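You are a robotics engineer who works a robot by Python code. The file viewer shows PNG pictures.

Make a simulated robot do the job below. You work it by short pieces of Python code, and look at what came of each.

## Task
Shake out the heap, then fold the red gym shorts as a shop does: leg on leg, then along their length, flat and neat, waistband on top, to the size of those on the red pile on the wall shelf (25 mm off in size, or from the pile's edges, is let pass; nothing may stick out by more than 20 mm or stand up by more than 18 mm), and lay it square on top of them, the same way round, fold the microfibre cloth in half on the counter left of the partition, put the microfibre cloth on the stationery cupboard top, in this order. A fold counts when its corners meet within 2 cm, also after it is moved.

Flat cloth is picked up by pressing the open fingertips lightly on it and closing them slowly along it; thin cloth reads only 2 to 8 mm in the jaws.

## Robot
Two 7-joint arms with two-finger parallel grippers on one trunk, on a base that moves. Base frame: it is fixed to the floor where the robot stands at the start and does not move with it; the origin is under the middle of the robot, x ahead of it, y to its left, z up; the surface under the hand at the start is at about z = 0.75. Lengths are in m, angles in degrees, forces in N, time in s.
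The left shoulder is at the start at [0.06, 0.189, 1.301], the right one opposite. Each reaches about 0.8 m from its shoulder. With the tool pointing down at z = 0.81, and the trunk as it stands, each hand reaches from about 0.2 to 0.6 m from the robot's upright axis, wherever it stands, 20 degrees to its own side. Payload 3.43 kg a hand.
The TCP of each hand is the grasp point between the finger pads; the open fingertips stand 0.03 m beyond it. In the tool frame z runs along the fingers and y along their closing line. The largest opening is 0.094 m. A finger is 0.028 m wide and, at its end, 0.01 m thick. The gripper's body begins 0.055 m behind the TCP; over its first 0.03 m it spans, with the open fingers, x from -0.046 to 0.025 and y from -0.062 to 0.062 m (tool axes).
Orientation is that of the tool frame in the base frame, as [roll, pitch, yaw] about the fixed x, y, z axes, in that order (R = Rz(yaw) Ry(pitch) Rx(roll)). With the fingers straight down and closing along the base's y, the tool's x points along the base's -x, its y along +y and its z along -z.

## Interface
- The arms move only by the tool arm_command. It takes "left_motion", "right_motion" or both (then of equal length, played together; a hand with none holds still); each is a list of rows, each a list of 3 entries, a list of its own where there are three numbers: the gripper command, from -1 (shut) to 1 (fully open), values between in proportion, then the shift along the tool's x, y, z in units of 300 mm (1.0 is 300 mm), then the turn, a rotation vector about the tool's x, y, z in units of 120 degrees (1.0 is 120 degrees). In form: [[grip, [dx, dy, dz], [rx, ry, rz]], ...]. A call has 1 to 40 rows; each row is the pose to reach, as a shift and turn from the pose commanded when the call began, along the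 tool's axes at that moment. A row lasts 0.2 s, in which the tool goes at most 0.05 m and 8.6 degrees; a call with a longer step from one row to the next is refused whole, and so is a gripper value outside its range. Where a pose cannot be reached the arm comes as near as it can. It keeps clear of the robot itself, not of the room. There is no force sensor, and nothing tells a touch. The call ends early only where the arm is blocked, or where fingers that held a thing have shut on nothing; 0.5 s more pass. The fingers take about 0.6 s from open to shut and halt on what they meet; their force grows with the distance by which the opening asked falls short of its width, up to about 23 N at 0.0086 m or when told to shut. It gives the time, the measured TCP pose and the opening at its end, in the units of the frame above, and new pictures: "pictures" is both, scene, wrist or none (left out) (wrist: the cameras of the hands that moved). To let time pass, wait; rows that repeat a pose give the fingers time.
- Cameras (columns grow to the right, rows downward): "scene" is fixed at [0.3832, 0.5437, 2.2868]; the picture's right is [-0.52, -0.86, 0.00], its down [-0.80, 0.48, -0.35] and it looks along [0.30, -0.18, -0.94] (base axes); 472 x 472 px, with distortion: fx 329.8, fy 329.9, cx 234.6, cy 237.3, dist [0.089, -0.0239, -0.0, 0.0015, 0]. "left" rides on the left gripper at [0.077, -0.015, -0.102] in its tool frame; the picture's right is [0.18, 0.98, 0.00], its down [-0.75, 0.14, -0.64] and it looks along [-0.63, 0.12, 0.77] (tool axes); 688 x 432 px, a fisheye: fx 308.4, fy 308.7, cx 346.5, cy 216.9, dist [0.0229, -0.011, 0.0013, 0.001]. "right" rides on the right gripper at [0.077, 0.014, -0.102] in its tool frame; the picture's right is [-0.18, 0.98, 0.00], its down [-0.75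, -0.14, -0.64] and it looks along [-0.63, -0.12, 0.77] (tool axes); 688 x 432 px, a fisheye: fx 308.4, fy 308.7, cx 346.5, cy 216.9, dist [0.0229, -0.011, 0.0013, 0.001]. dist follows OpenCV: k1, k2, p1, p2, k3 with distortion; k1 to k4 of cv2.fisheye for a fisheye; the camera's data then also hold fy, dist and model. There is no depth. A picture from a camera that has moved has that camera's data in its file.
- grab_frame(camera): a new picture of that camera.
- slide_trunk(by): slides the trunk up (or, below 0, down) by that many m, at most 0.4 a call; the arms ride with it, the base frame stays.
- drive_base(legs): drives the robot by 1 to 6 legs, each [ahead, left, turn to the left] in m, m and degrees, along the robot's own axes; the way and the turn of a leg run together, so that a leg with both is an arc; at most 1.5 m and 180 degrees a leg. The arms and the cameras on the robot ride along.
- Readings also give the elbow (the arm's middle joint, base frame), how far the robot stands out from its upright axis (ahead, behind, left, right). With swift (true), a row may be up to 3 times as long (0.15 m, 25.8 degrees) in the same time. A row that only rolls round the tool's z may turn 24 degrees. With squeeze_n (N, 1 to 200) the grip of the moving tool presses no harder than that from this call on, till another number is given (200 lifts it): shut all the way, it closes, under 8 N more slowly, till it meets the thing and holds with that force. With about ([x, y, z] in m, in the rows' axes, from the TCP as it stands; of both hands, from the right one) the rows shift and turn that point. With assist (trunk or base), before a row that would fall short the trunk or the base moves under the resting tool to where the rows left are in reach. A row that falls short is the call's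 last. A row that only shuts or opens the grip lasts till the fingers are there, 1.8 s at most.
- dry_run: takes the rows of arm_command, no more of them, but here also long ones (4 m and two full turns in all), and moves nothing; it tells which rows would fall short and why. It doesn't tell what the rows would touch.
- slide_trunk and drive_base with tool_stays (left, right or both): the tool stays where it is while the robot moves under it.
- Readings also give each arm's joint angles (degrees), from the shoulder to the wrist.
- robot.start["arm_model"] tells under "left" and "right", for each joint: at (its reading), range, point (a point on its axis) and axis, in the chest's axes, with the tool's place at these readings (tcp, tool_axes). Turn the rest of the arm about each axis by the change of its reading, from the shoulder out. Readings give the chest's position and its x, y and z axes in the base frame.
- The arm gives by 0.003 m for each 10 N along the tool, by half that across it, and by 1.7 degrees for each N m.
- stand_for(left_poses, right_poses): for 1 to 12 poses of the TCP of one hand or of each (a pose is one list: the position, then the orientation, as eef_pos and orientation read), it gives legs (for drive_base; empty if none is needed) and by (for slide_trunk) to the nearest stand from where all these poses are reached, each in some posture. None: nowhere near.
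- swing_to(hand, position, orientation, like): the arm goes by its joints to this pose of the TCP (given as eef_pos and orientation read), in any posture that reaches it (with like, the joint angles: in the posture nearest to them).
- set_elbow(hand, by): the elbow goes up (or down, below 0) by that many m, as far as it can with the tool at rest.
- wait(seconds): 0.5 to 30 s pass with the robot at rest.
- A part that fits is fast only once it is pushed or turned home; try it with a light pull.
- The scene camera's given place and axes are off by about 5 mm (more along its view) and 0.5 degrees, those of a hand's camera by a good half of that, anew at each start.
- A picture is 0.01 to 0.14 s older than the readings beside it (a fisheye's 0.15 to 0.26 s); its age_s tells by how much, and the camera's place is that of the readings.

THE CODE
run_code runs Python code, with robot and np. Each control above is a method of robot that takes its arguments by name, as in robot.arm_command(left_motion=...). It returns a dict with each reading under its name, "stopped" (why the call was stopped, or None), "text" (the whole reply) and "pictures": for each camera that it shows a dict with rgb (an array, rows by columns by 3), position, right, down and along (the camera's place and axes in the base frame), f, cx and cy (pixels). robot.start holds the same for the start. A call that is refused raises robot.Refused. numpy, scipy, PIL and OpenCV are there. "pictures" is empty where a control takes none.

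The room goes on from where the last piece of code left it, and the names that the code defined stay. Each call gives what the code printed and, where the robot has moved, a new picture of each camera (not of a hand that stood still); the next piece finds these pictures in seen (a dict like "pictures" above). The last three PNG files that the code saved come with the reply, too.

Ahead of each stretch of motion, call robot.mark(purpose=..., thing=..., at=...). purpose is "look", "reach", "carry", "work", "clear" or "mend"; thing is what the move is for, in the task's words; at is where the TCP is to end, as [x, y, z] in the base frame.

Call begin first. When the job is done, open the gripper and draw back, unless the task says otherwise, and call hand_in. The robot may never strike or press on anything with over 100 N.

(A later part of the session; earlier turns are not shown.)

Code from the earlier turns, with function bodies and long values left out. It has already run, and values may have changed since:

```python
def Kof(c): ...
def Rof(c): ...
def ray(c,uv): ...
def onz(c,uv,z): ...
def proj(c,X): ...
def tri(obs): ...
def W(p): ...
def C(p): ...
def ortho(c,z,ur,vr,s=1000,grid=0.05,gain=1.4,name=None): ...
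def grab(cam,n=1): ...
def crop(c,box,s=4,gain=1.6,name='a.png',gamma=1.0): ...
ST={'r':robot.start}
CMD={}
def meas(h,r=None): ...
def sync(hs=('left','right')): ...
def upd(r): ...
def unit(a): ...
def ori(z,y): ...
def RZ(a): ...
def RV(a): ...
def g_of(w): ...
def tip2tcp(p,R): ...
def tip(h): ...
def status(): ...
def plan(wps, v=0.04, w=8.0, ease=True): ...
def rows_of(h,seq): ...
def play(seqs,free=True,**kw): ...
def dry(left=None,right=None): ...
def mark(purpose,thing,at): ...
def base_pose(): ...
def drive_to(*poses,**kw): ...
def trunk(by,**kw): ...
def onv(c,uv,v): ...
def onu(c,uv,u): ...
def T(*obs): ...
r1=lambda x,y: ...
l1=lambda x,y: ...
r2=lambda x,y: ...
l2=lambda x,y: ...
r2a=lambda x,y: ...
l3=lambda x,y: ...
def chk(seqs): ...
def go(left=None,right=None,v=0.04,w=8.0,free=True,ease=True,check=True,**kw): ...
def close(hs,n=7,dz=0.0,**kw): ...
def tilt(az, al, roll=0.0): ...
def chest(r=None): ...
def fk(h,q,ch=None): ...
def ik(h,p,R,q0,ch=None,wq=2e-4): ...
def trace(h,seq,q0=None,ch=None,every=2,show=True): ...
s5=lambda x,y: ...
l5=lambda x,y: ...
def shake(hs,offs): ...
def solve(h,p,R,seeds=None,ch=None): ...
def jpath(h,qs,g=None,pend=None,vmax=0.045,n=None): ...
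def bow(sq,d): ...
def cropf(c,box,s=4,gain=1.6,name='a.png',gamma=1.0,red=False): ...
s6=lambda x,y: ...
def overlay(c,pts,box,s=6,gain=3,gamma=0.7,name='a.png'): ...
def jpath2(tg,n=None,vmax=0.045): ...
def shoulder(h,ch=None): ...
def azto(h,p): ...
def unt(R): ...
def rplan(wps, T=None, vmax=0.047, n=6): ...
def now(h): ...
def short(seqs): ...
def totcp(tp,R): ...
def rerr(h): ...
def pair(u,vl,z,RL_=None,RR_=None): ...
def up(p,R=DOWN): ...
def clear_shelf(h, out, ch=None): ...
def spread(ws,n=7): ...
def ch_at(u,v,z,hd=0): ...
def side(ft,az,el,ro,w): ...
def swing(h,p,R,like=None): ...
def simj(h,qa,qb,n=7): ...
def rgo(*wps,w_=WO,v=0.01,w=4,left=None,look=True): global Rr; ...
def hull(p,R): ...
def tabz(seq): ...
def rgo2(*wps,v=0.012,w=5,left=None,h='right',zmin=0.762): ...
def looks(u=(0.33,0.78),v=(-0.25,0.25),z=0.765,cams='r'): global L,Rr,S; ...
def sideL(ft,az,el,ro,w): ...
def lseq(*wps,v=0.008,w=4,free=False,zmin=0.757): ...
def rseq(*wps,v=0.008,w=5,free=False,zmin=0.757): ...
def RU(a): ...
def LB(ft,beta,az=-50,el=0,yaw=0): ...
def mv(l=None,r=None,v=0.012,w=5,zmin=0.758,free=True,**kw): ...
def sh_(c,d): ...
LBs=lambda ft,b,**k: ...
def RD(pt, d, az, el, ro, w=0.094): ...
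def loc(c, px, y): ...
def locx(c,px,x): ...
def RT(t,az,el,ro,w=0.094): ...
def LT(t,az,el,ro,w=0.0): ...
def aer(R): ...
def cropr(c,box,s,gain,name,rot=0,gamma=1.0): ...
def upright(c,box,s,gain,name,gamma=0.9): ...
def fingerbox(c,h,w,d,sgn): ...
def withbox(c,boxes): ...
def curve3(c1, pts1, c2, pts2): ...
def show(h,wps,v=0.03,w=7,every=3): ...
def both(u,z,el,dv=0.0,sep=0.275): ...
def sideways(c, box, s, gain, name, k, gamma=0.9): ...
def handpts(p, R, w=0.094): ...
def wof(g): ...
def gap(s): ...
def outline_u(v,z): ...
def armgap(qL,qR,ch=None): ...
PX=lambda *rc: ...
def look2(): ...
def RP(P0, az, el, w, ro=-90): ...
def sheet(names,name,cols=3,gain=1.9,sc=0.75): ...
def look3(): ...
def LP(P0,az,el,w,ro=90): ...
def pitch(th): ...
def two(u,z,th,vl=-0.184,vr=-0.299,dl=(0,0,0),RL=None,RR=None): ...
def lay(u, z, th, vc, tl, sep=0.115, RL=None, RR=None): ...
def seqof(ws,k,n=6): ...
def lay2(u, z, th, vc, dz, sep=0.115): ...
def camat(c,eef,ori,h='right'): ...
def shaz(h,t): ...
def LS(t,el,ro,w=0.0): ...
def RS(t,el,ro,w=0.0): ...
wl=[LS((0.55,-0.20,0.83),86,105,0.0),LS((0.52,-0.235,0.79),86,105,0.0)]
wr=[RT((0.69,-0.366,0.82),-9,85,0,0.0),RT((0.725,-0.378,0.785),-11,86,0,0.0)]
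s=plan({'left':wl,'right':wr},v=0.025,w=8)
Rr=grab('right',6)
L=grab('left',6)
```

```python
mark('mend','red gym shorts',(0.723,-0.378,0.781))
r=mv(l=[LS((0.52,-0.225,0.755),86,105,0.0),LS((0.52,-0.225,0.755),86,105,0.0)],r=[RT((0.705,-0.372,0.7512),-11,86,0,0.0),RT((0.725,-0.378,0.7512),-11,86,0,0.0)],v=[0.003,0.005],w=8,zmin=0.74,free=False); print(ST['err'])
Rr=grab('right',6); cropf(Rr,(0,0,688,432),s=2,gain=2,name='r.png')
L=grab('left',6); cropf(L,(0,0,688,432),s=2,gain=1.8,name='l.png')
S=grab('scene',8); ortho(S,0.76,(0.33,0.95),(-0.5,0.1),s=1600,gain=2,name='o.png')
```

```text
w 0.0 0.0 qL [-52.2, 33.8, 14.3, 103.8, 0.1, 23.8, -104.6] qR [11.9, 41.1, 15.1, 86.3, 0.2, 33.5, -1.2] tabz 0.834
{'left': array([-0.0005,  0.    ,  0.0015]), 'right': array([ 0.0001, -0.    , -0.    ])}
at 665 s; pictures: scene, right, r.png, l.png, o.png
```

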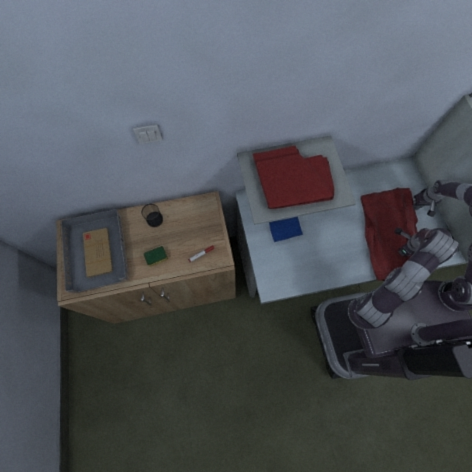

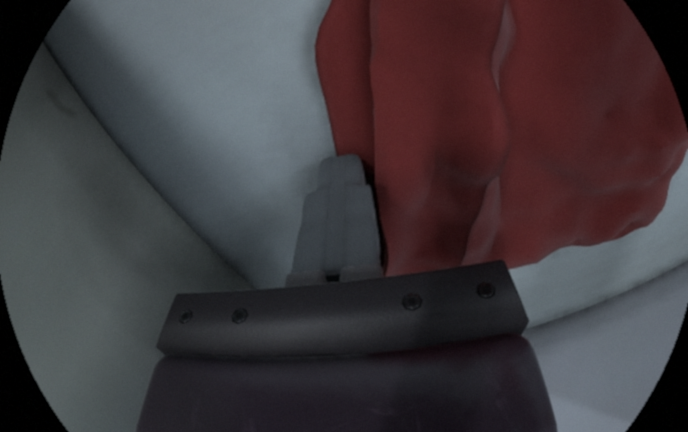

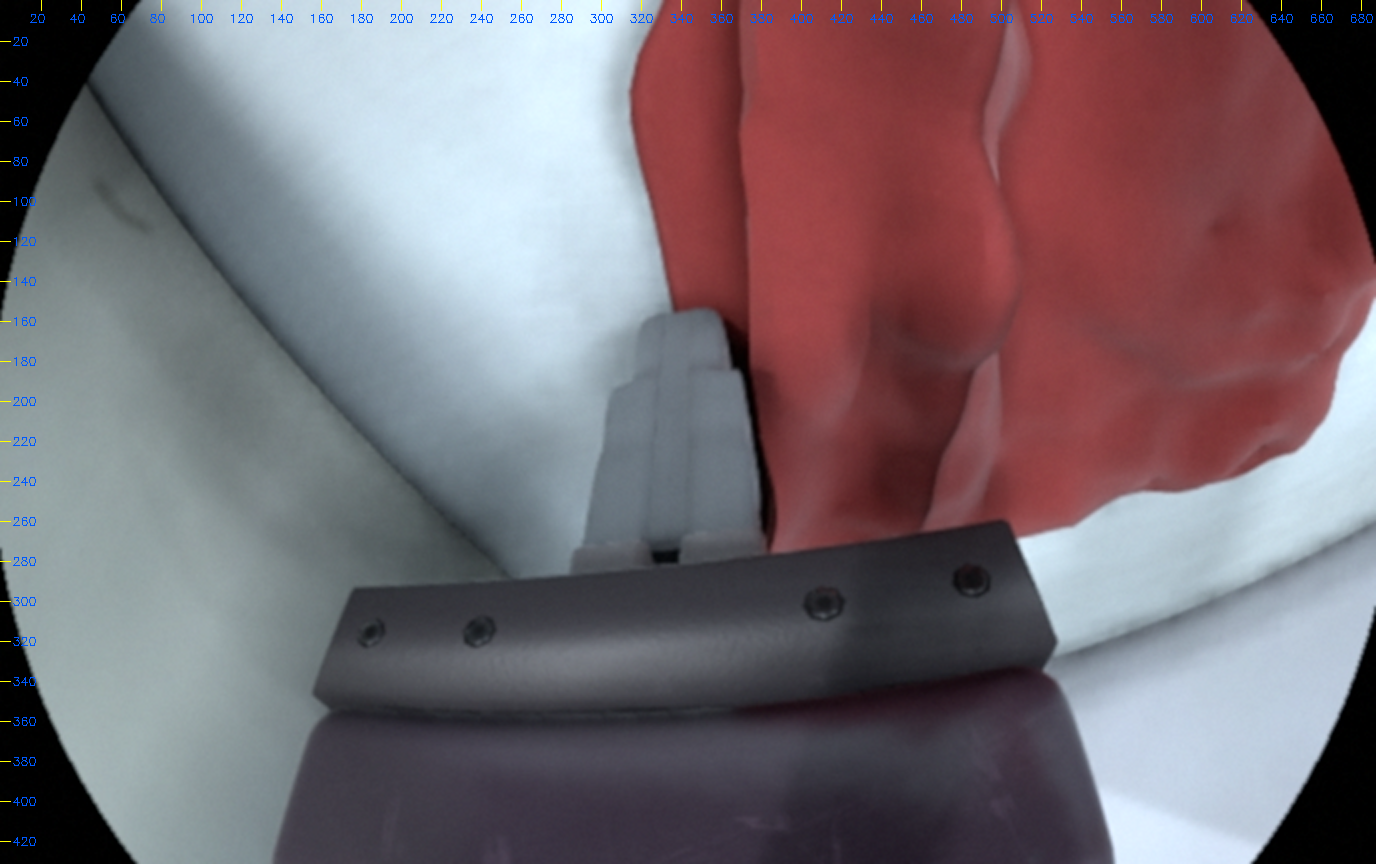

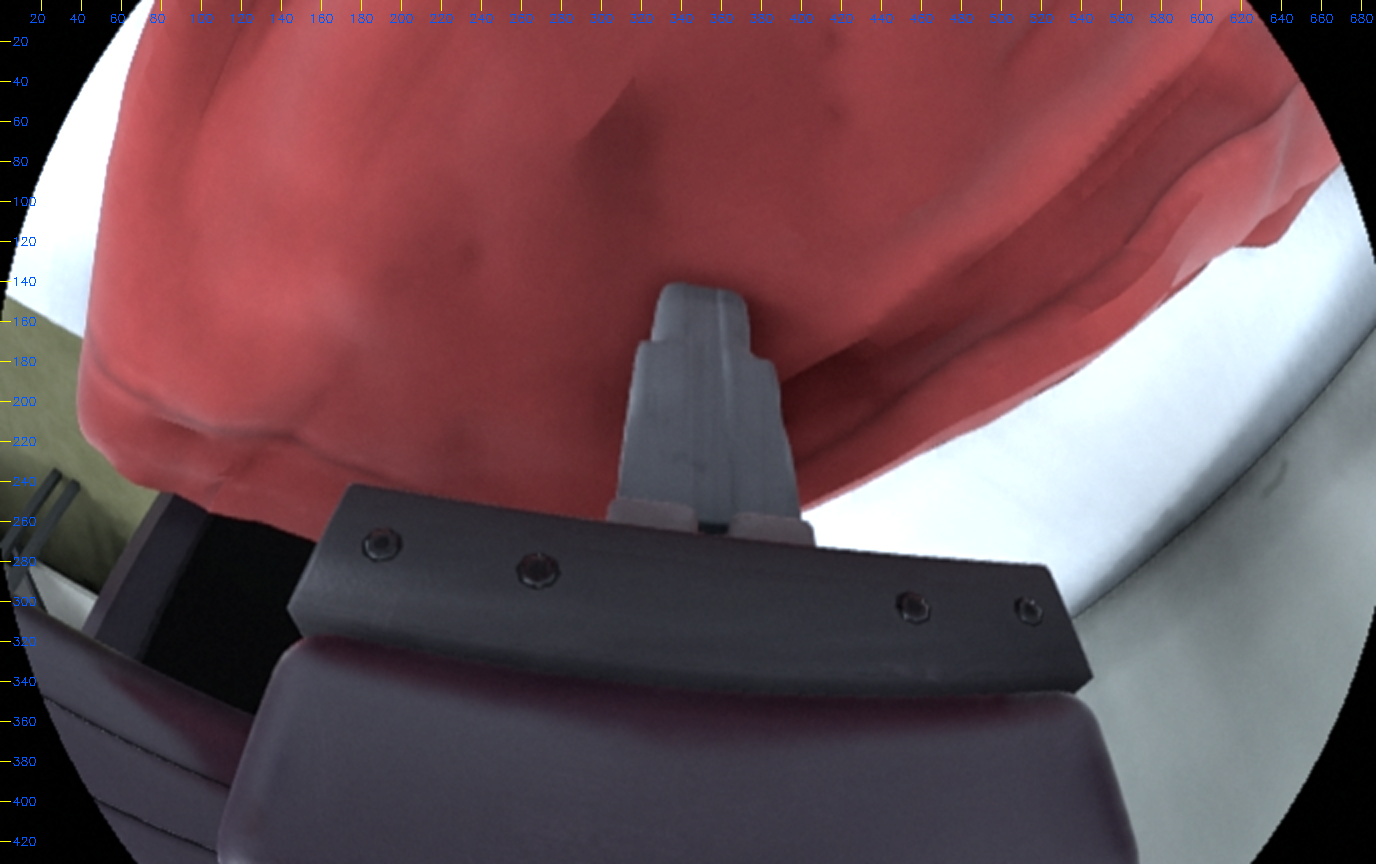

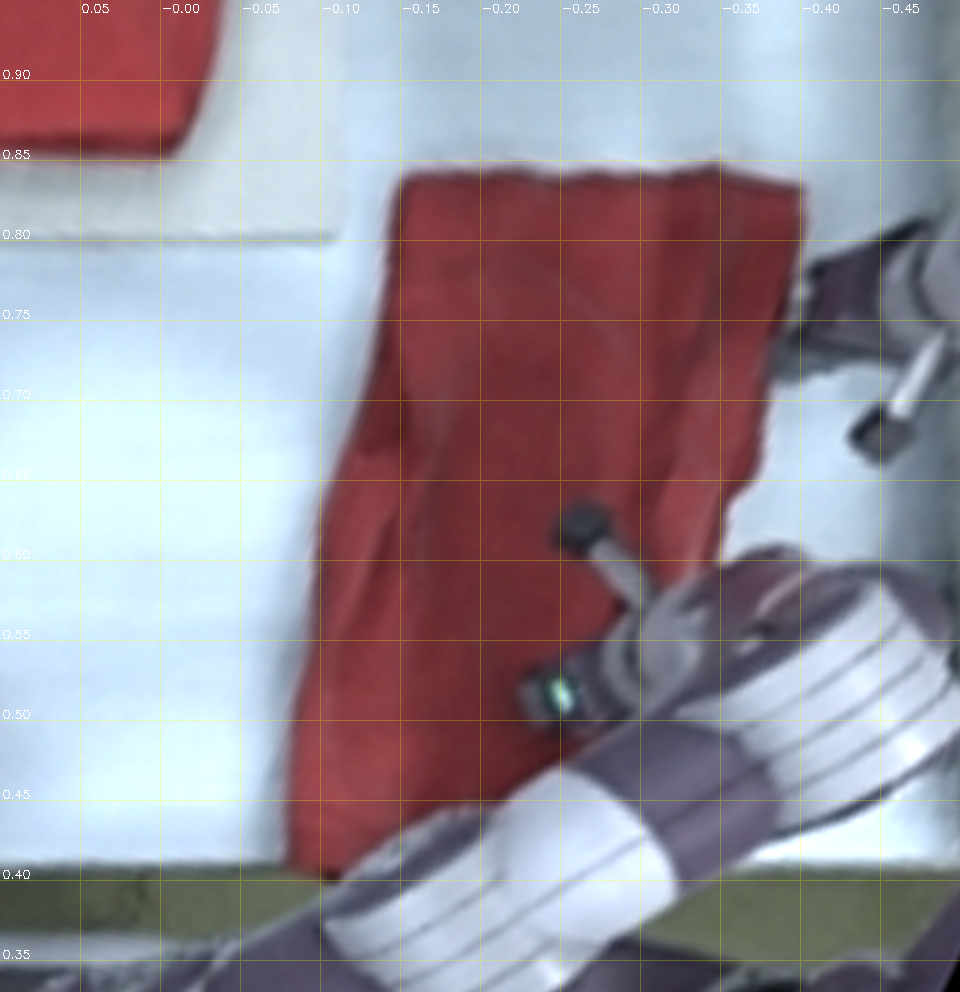

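```python
mark('mend','red gym shorts',(0.743,-0.382,0.778))
r=mv(r=[RT((0.725,-0.377,0.748),-11,86,0,0.0)],v=0.003,w=8,zmin=0.74,free=False); print(ST['err'])
if ST['err']['right'][2]<0.0008:
    r=mv(r=[RT((0.725,-0.377,0.746),-11,86,0,0.0)],v=0.003,w=8,zmin=0.74,free=False); print(ST['err'])
z=tip('right')[2]; zc=CMD['right'][0][2]-0.03*np.sin(np.radians(86)); print(z,zc)
r=mv(r=[RT((0.744,-0.382,zc),-11,86,0,0.0)],v=0.005,w=8,zmin=0.74,free=False); print(ST['err'])
Rr=grab('right',6); cropf(Rr,(0,0,688,432),s=2,gain=2,name='r.png')
L=grab('left',6); cropf(L,(0,0,688,432),s=2,gain=1.8,name='l.png')
S=grab('scene',8); ortho(S,0.76,(0.33,0.95),(-0.5,0.1),s=1600,gain=2,name='o.png')
```

```text
w 0.0 0.0 qL [-52.2, 33.8, 14.3, 103.8, 0.1, 23.8, -104.6] qR [11.8, 41.3, 15.2, 86.3, 0.2, 33.0, -1.1] tabz 0.831
{'right': array([-0.0002, -0.0003,  0.0011])}
0.7490731240735018 0.748
w 0.0 0.0 qL [-52.2, 33.9, 14.3, 103.7, 0.1, 23.8, -104.6] qR [11.9, 45.1, 13.3, 81.2, 0.4, 36.7, -1.4] tabz 0.831
{'right': array([-0.0007,  0.0002,  0.0009])}
at 667 s; pictures: scene, right, r.png, l.png, o.png
```

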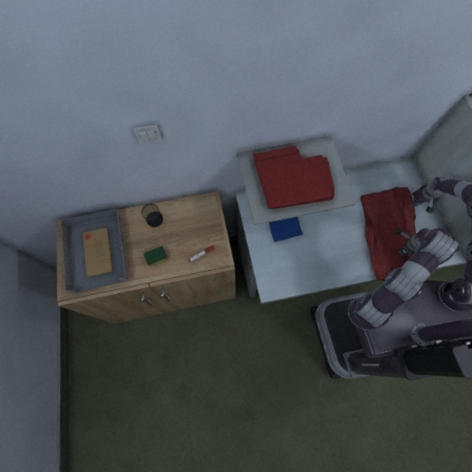

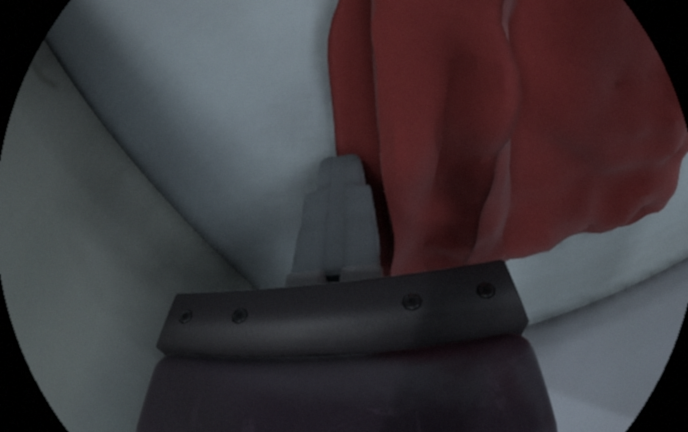

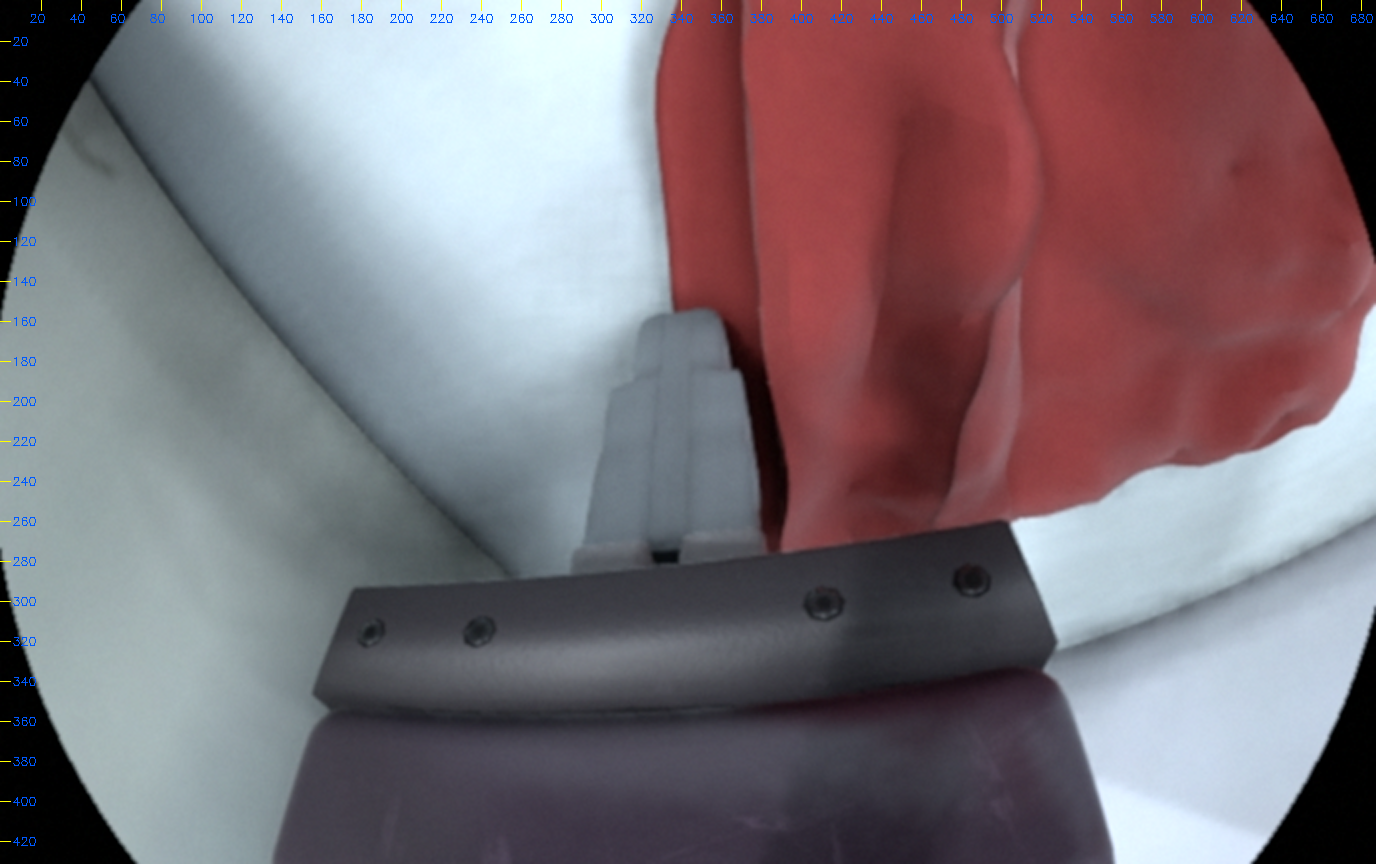

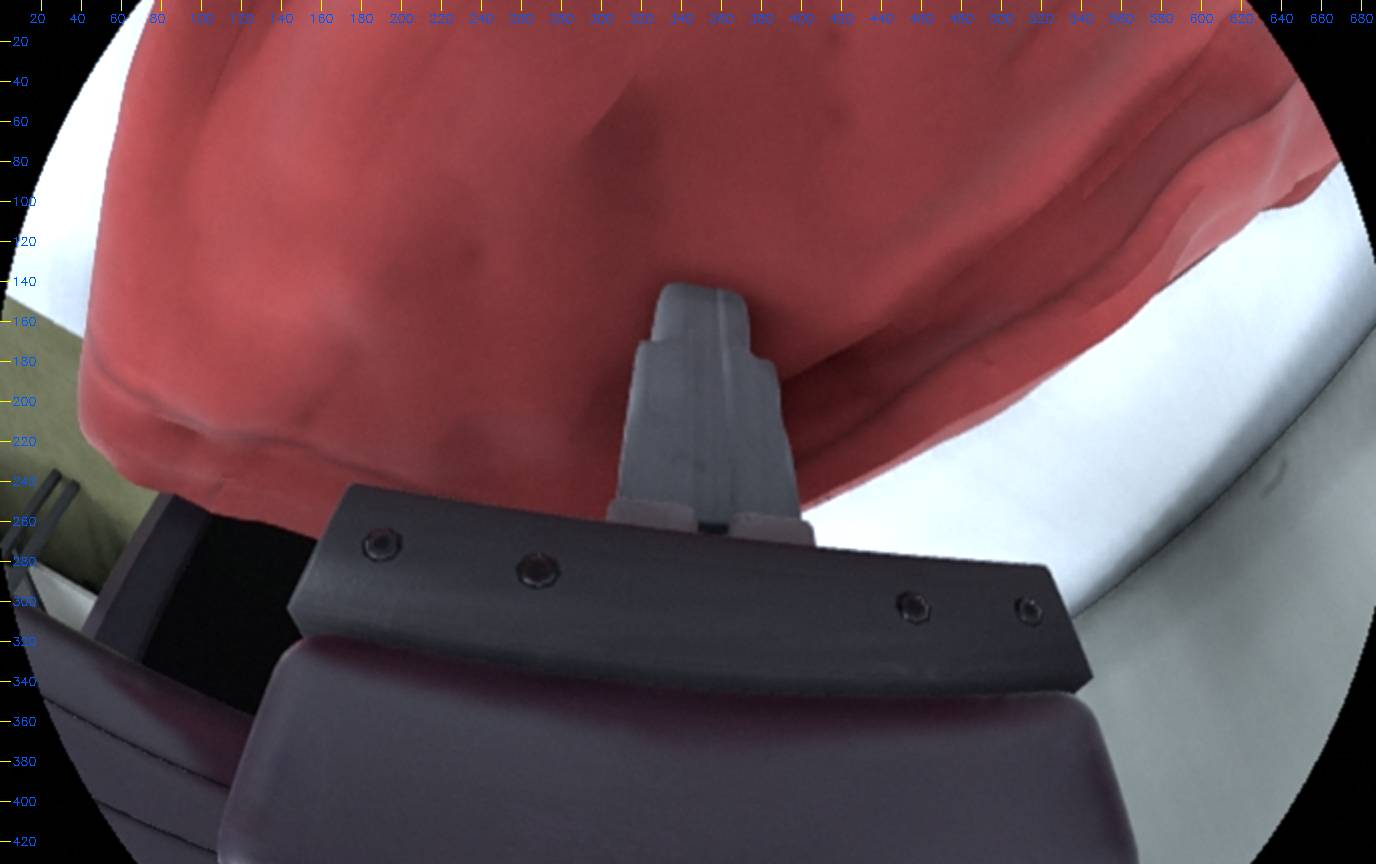

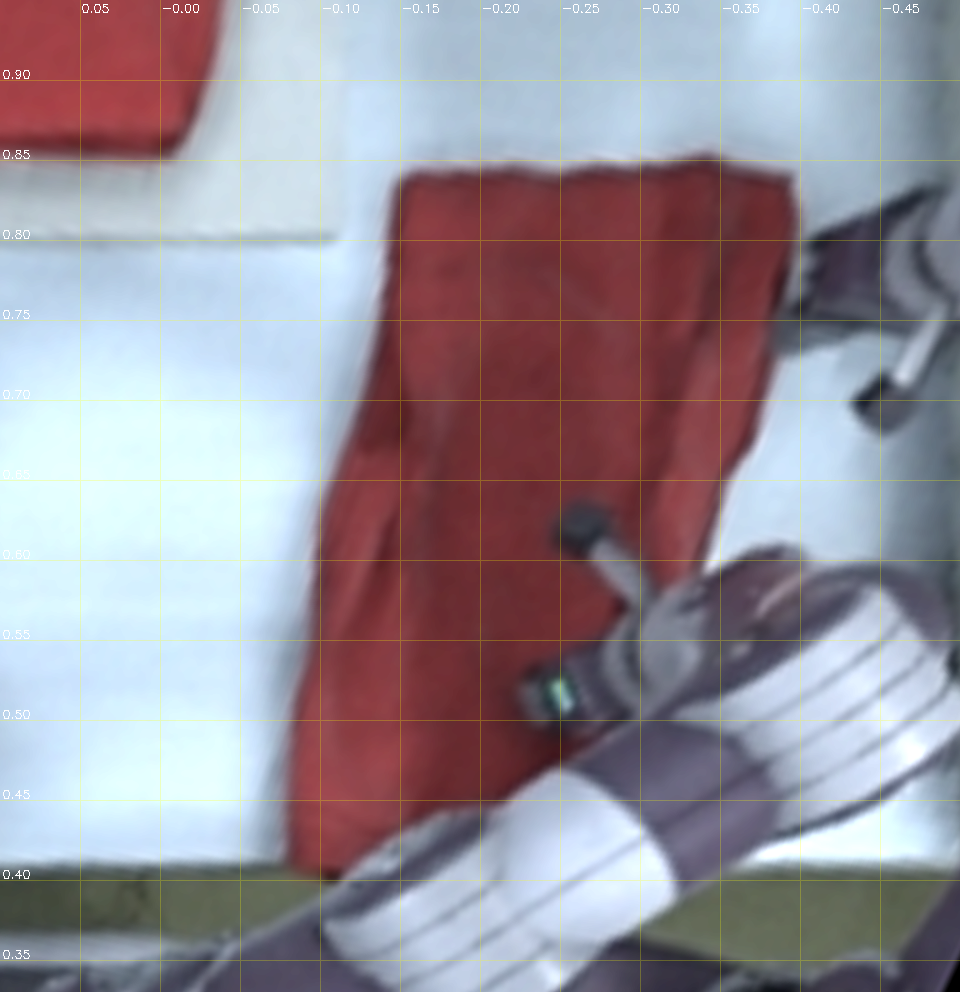

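```python
mark('mend','red gym shorts',(0.628,-0.318,0.82))
r=mv(r=[RT((0.751,-0.384,0.748),-11,86,0,0.0)],v=0.005,w=8,zmin=0.74,free=False); print(ST['err'])
wl=[LS((0.52,-0.225,0.79),86,100,0.0),LS((0.57,-0.17,0.82),86,50,0.0),LS((0.62,-0.11,0.805),86,-15,0.0)]
wr=[RT((0.751,-0.386,0.785),-11,86,0,0.0),RT((0.70,-0.365,0.82),-14,86,0,0.0),RT((0.63,-0.32,0.805),-18,86,0,0.0)]
s1=show('left',wl,v=0.025,w=8,every=4); s2=show('right',wr,v=0.025,w=8,every=4)
s=plan({'left':wl,'right':wr},v=0.025,w=8); print(gap(s))
assert gap(s).min()>0.035
r=mv(l=wl,r=wr,v=0.025,w=8,zmin=0.745)
Rr=grab('right',6); cropf(Rr,(0,0,688,432),s=2,gain=2,name='r.png')
L=grab('left',6); cropf(L,(0,0,688,432),s=2,gain=1.8,name='l.png')
ortho(L,0.765,(0.55,0.88),(-0.32,-0.02),s=3000,gain=2,name='ol.png')
```

```text
w 0.0 0.0 qL [-52.2, 33.8, 14.3, 103.7, 0.1, 23.9, -104.6] qR [12.0, 46.4, 12.5, 79.3, 0.3, 37.9, -1.4] tabz 0.831
{'right': array([0.0002, 0.0001, 0.0011])}
left rows 19 short []
0 [ -52.   33.   14.  103.   -0.   26. -103.] err 0.000 0.0 elb [ 0.41 -0.08  1.22] wr [ 0.51 -0.21  1.  ]
4 [-49.  28.  11. 105.  -0.  32. -78.] err 0.000 0.0 elb [ 0.4  -0.06  1.24] wr [ 0.52 -0.2   1.04]
8 [-42.  26.  11. 106.  -0.  33. -51.] err 0.000 0.0 elb [ 0.41 -0.03  1.25] wr [ 0.56 -0.16  1.05]
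12 [-37.  27.  11. 106.   0.  33. -23.] err 0.000 0.0 elb [ 0.43 -0.02  1.25] wr [ 0.58 -0.13  1.05]
16 [-32.  28.  11. 105.  -0.  32.   6.] err 0.000 0.0 elb [ 0.44 -0.01  1.24] wr [ 0.6  -0.11  1.04]
18 [-30.  29.  11. 105.  -0.  31.  15.] err 0.000 0.0 elb [ 0.45 -0.01  1.24] wr [ 0.61 -0.1   1.04]
shelf 0.162
right rows 8 short []
0 [12. 46. 12. 79.  0. 39. -1.] err 0.000 0.0 elb [ 0.53 -0.34  1.17] wr [ 0.73 -0.38  0.99]
4 [10. 27. 15. 98. -1. 36.  5.] err 0.000 0.0 elb [ 0.47 -0.32  1.24] wr [ 0.67 -0.35  1.05]
7 [  5.  19.  20. 110.  -2.  27.  14.] err 0.000 0.0 elb [ 0.45 -0.3   1.25] wr [ 0.61 -0.31  1.04]
shelf 0.365
[0.109 0.109 0.109 0.108 0.099 0.083 0.074 0.077 0.09  0.098 0.098 0.091
 0.079 0.073 0.076 0.074 0.069 0.073 0.076]
w 0.0 0.0 qL [-30.6, 27.2, 13.5, 104.1, 0.0, 31.1, 15.6] qR [5.5, 18.0, 20.9, 110.1, -1.7, 26.9, 13.7] tabz 0.842
at 672 s; pictures: scene, right, left, r.png, l.png, ol.png
```

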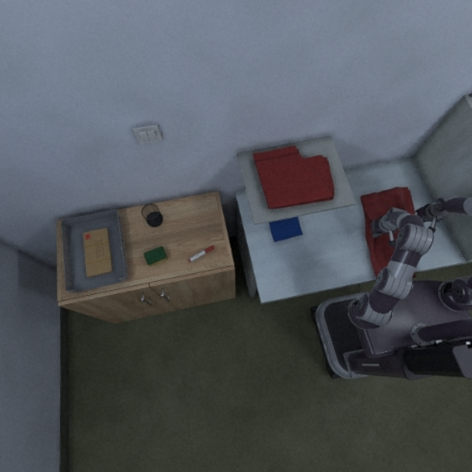

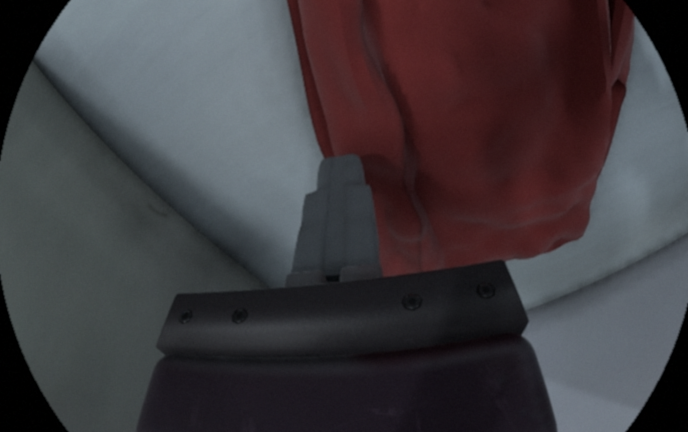

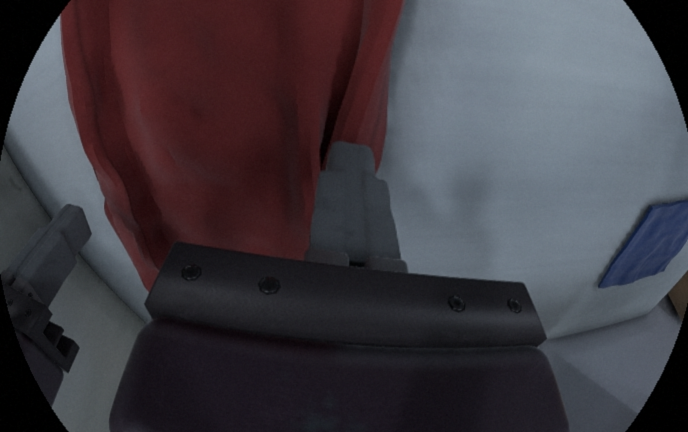

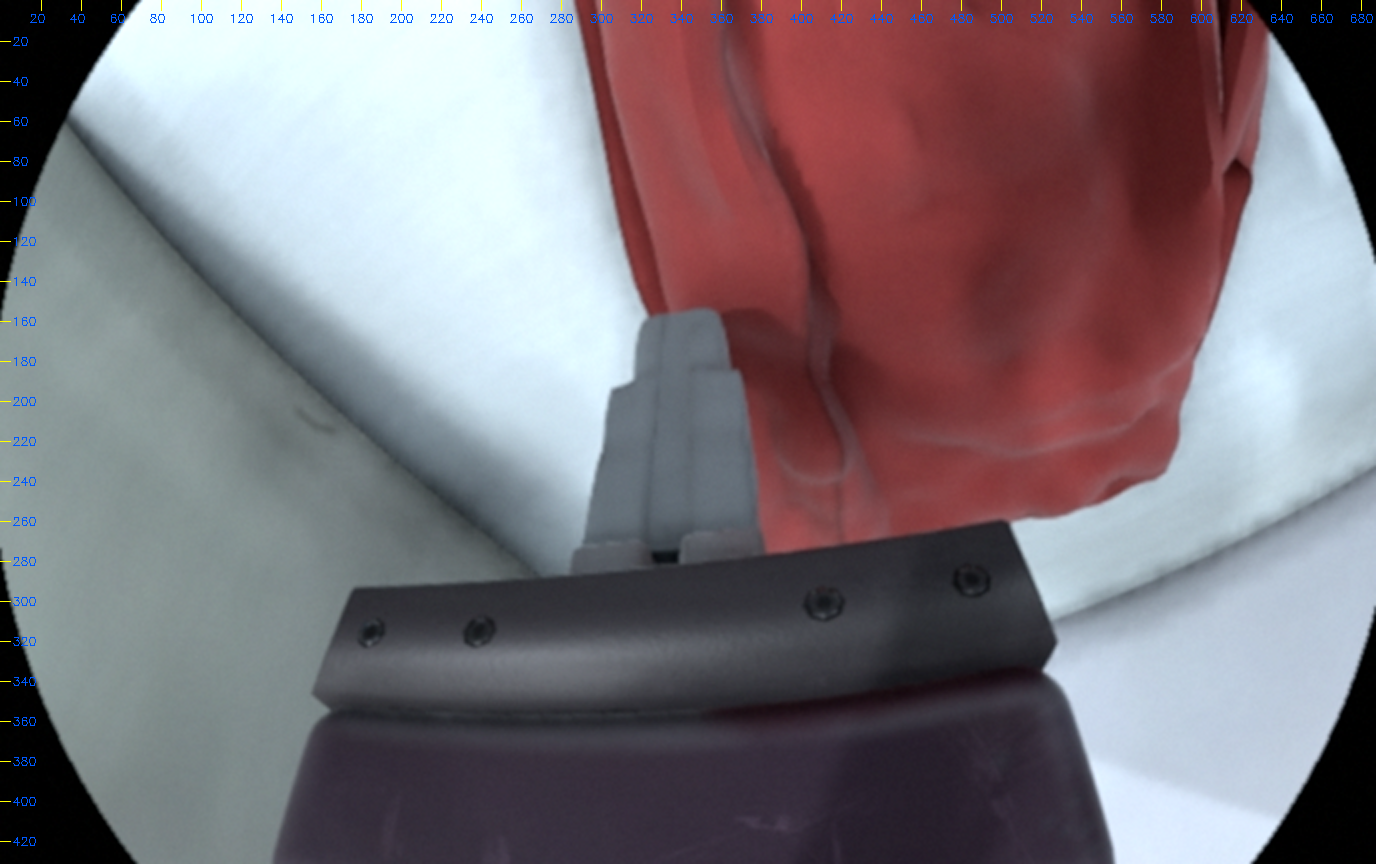

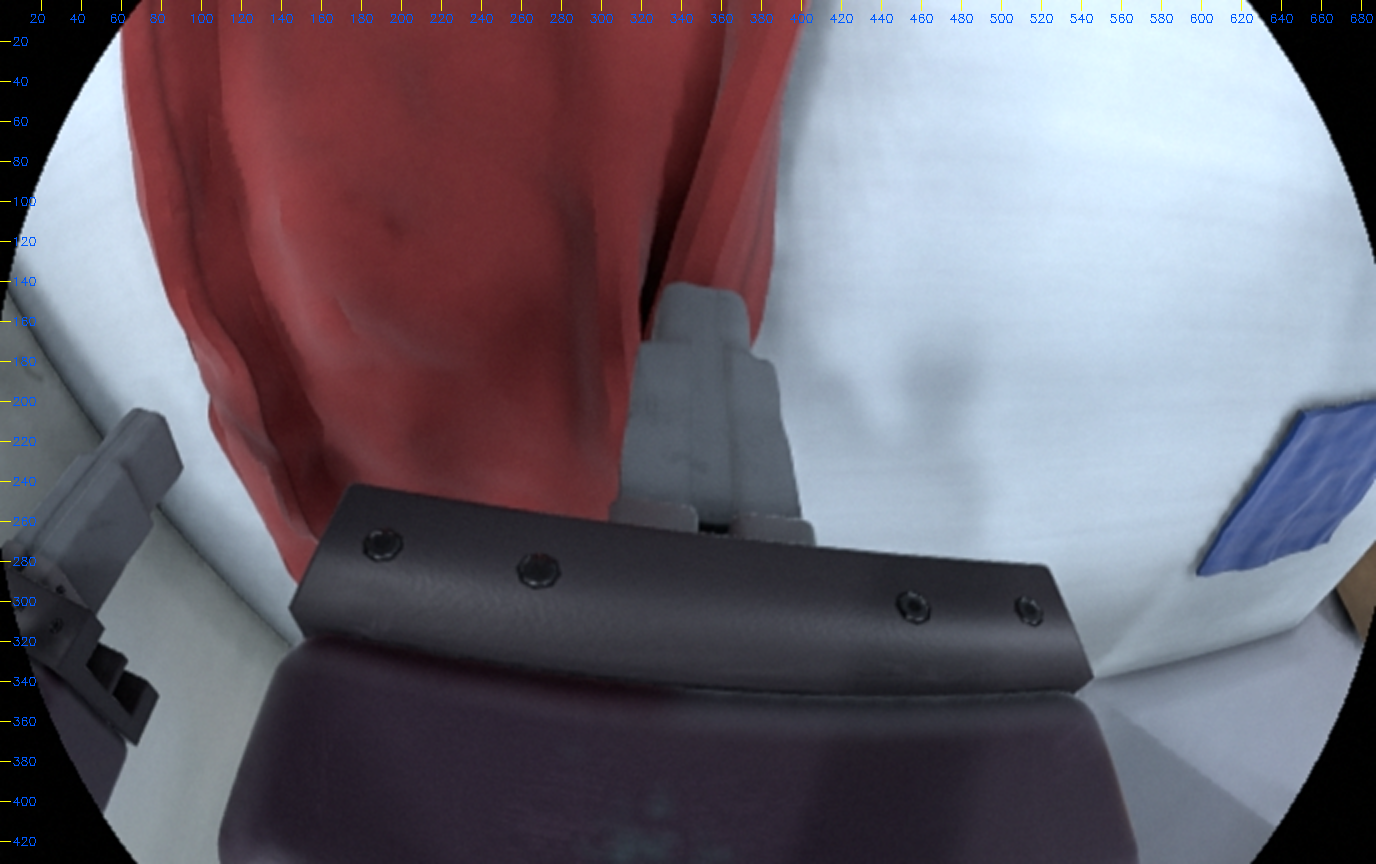

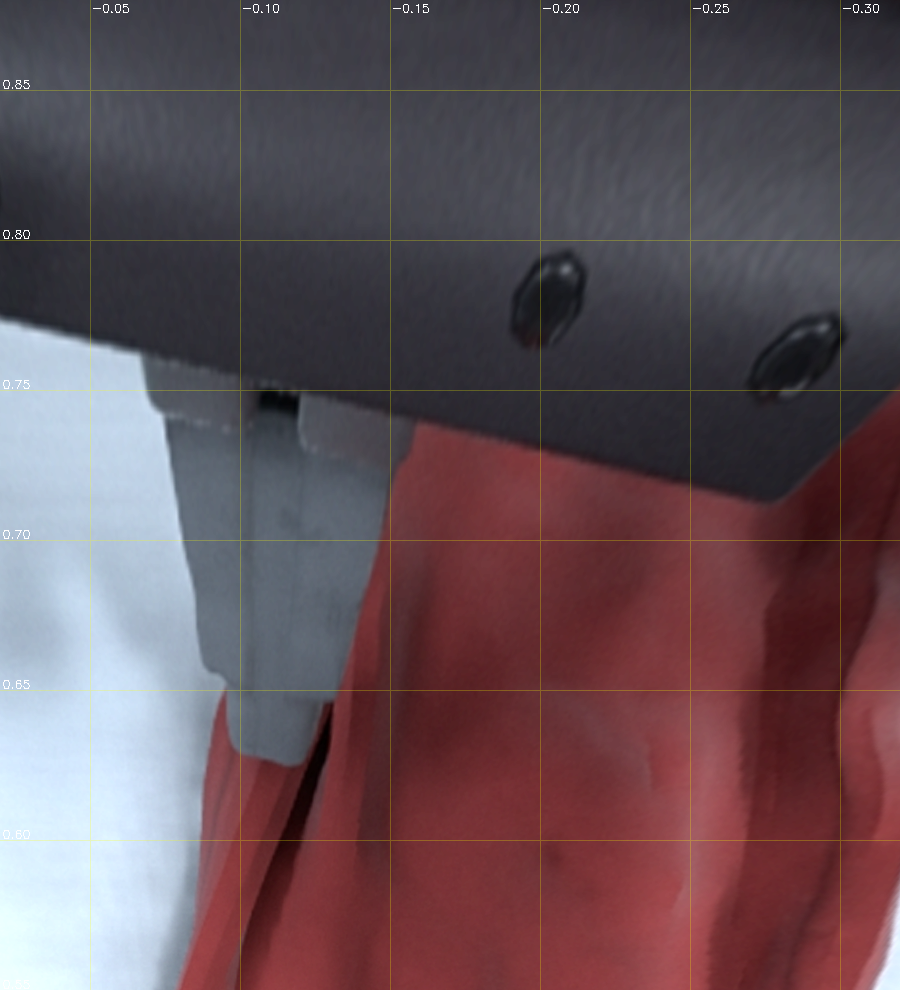

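```python
print(C(onz(Rr,(333,153),0.765)[0]),C(onz(Rr,(318,100),0.765)[0]))
mark('mend','red gym shorts',(0.62,-0.33,0.781))
wl=[LS((0.63,-0.115,0.783),86,-15,0.0),LS((0.63,-0.106,0.756),86,-15,0.0),LS((0.631,-0.098,0.7555),86,-15,0.0)]
wr=[RT((0.626,-0.311,0.78),-18,86,0,0.0),RT((0.625,-0.316,0.7505),-18,86,0,0.0),RT((0.622,-0.331,0.7500),-18,86,0,0.0)]
r=mv(l=wl,r=wr,v=[0.012,0.008,0.004],w=8,zmin=0.74,free=False); print(ST['err'])
Rr=grab('right',6); cropf(Rr,(0,0,688,432),s=2,gain=2,name='r.png')
L=grab('left',6); cropf(L,(0,0,688,432),s=2,gain=1.8,name='l.png')
```

```text
[ 0.6411 -0.335   0.765 ] [ 0.6056 -0.3245  0.765 ]
w 0.0 0.0 qL [-28.1, 33.2, 16.3, 101.3, 0.9, 24.8, 14.2] qR [7.2, 23.4, 25.5, 109.4, -3.0, 17.5, 13.5] tabz 0.833
{'left': array([ 0.0007, -0.0013,  0.0019]), 'right': array([-0.0004,  0.0006,  0.0019])}
at 675 s; pictures: scene, right, left, r.png, l.png
```

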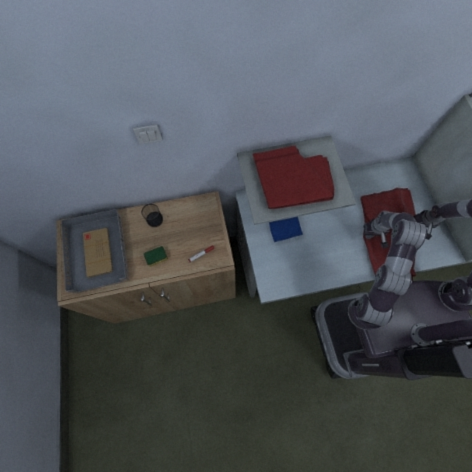

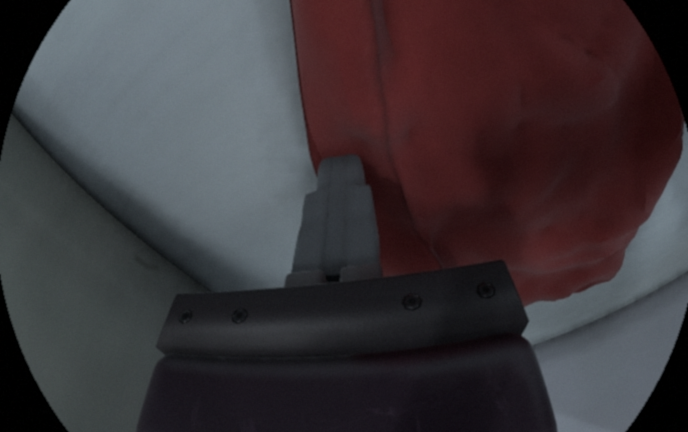

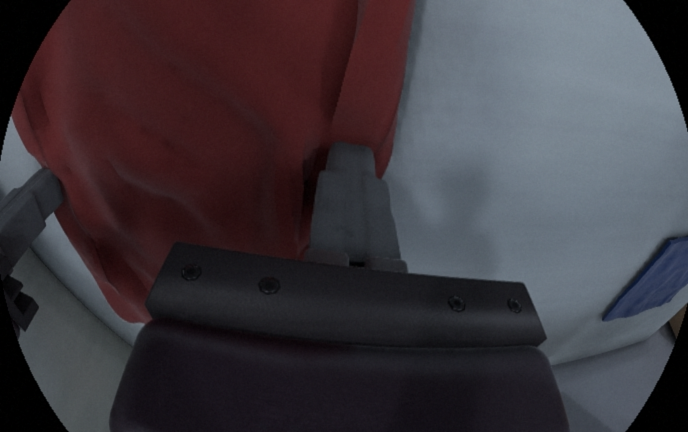

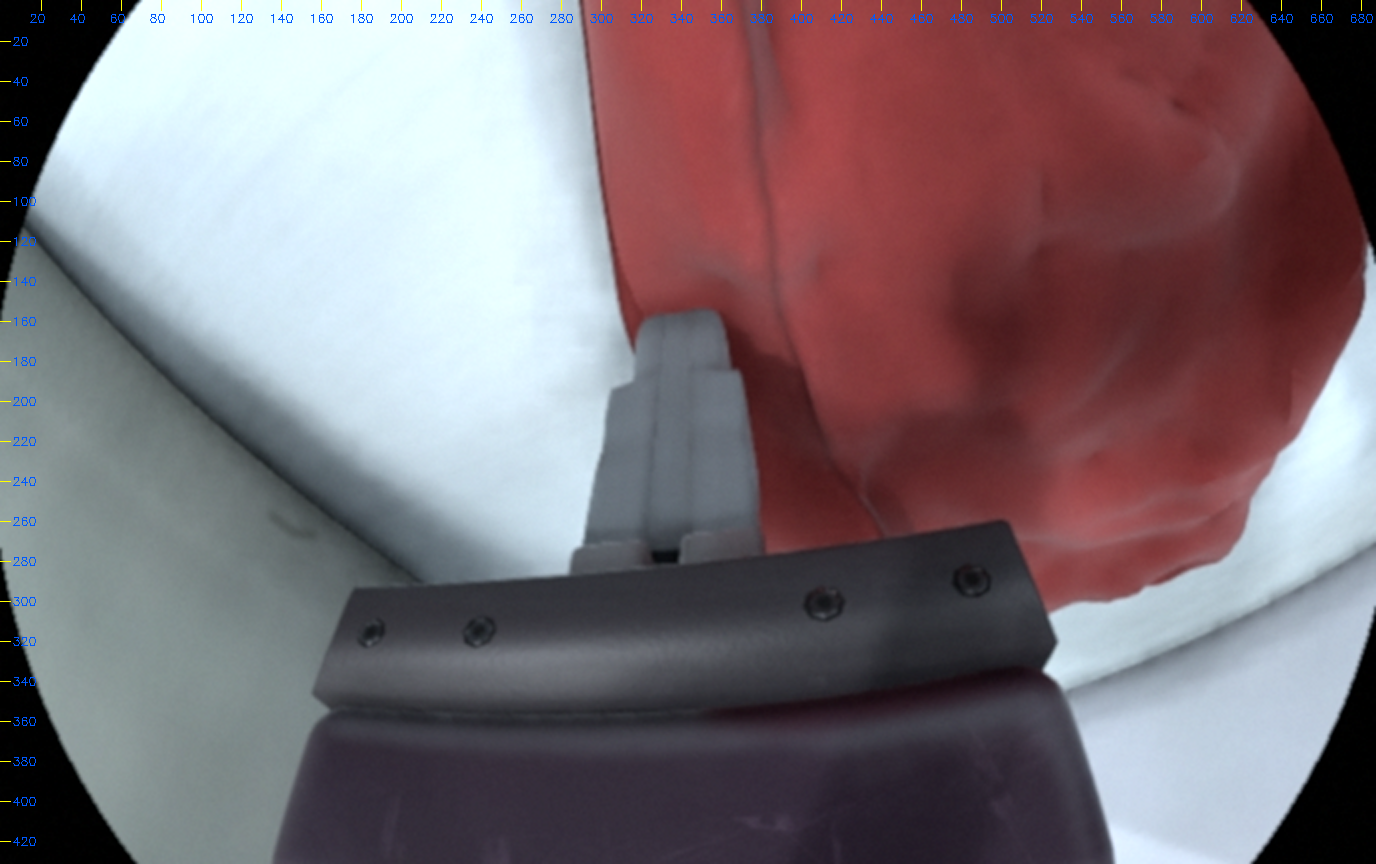

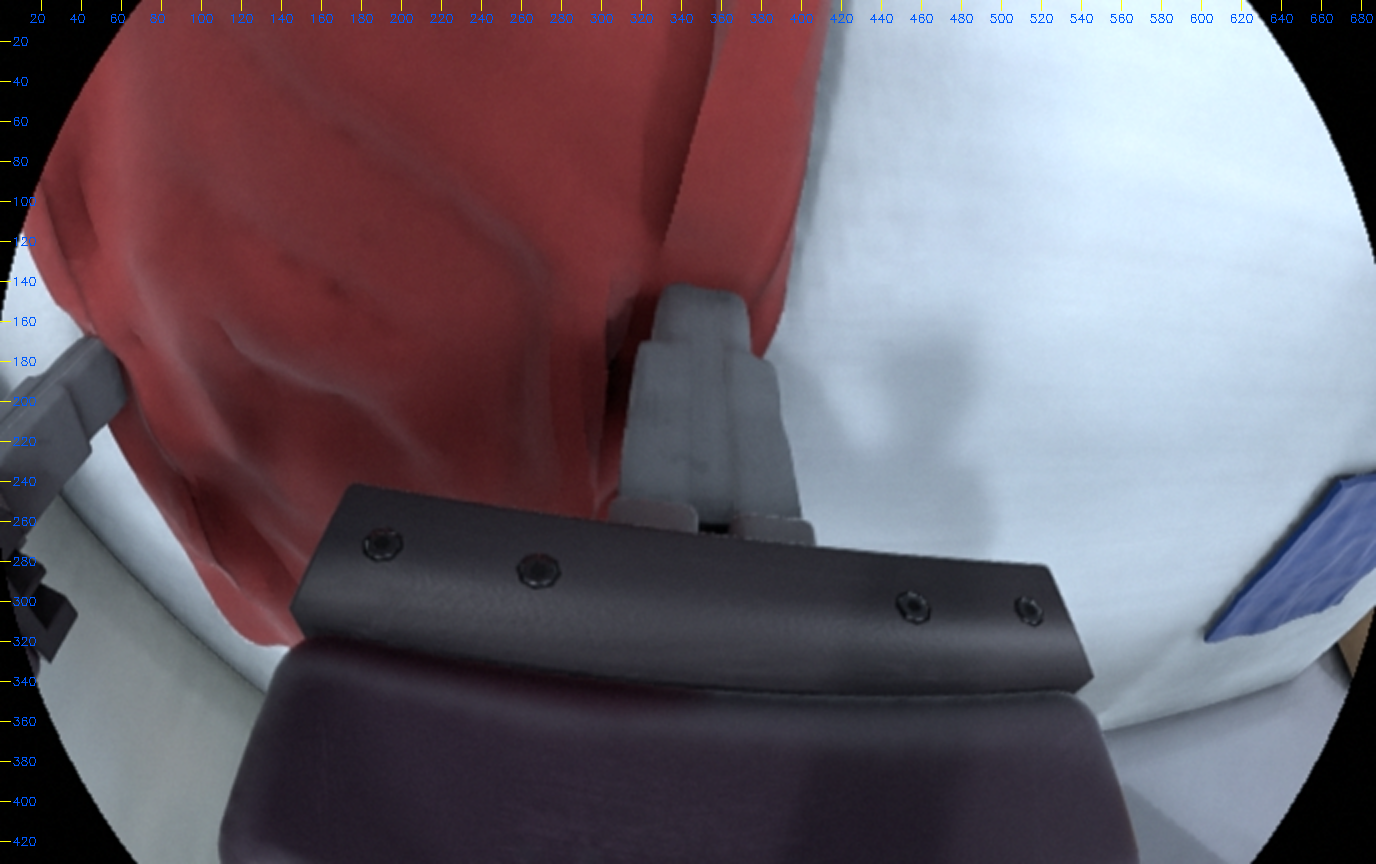

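```python
mark('mend','red gym shorts',(0.63,-0.085,0.786))
r=mv(l=[LS((0.633,-0.085,0.756),86,-15,0.0)],v=0.004,w=8,zmin=0.74,free=False); print(ST['err'],meas('right')[0]-CMD['right'][0])
Rr=grab('right',6); cropf(Rr,(0,0,688,432),s=2,gain=2,name='r.png')
L=grab('left',6); cropf(L,(0,0,688,432),s=2,gain=1.8,name='l.png')
```

```text
w 0.0 0.0 qL [-26.4, 32.5, 16.8, 102.4, 0.3, 24.0, 15.0] qR [7.2, 23.4, 25.5, 109.5, -3.4, 17.6, 13.7] tabz 0.838
{'left': array([0.0003, 0.0002, 0.0001])} [-0.0003  0.0007  0.002 ]
at 676 s; pictures: scene, left, r.png, l.png
```

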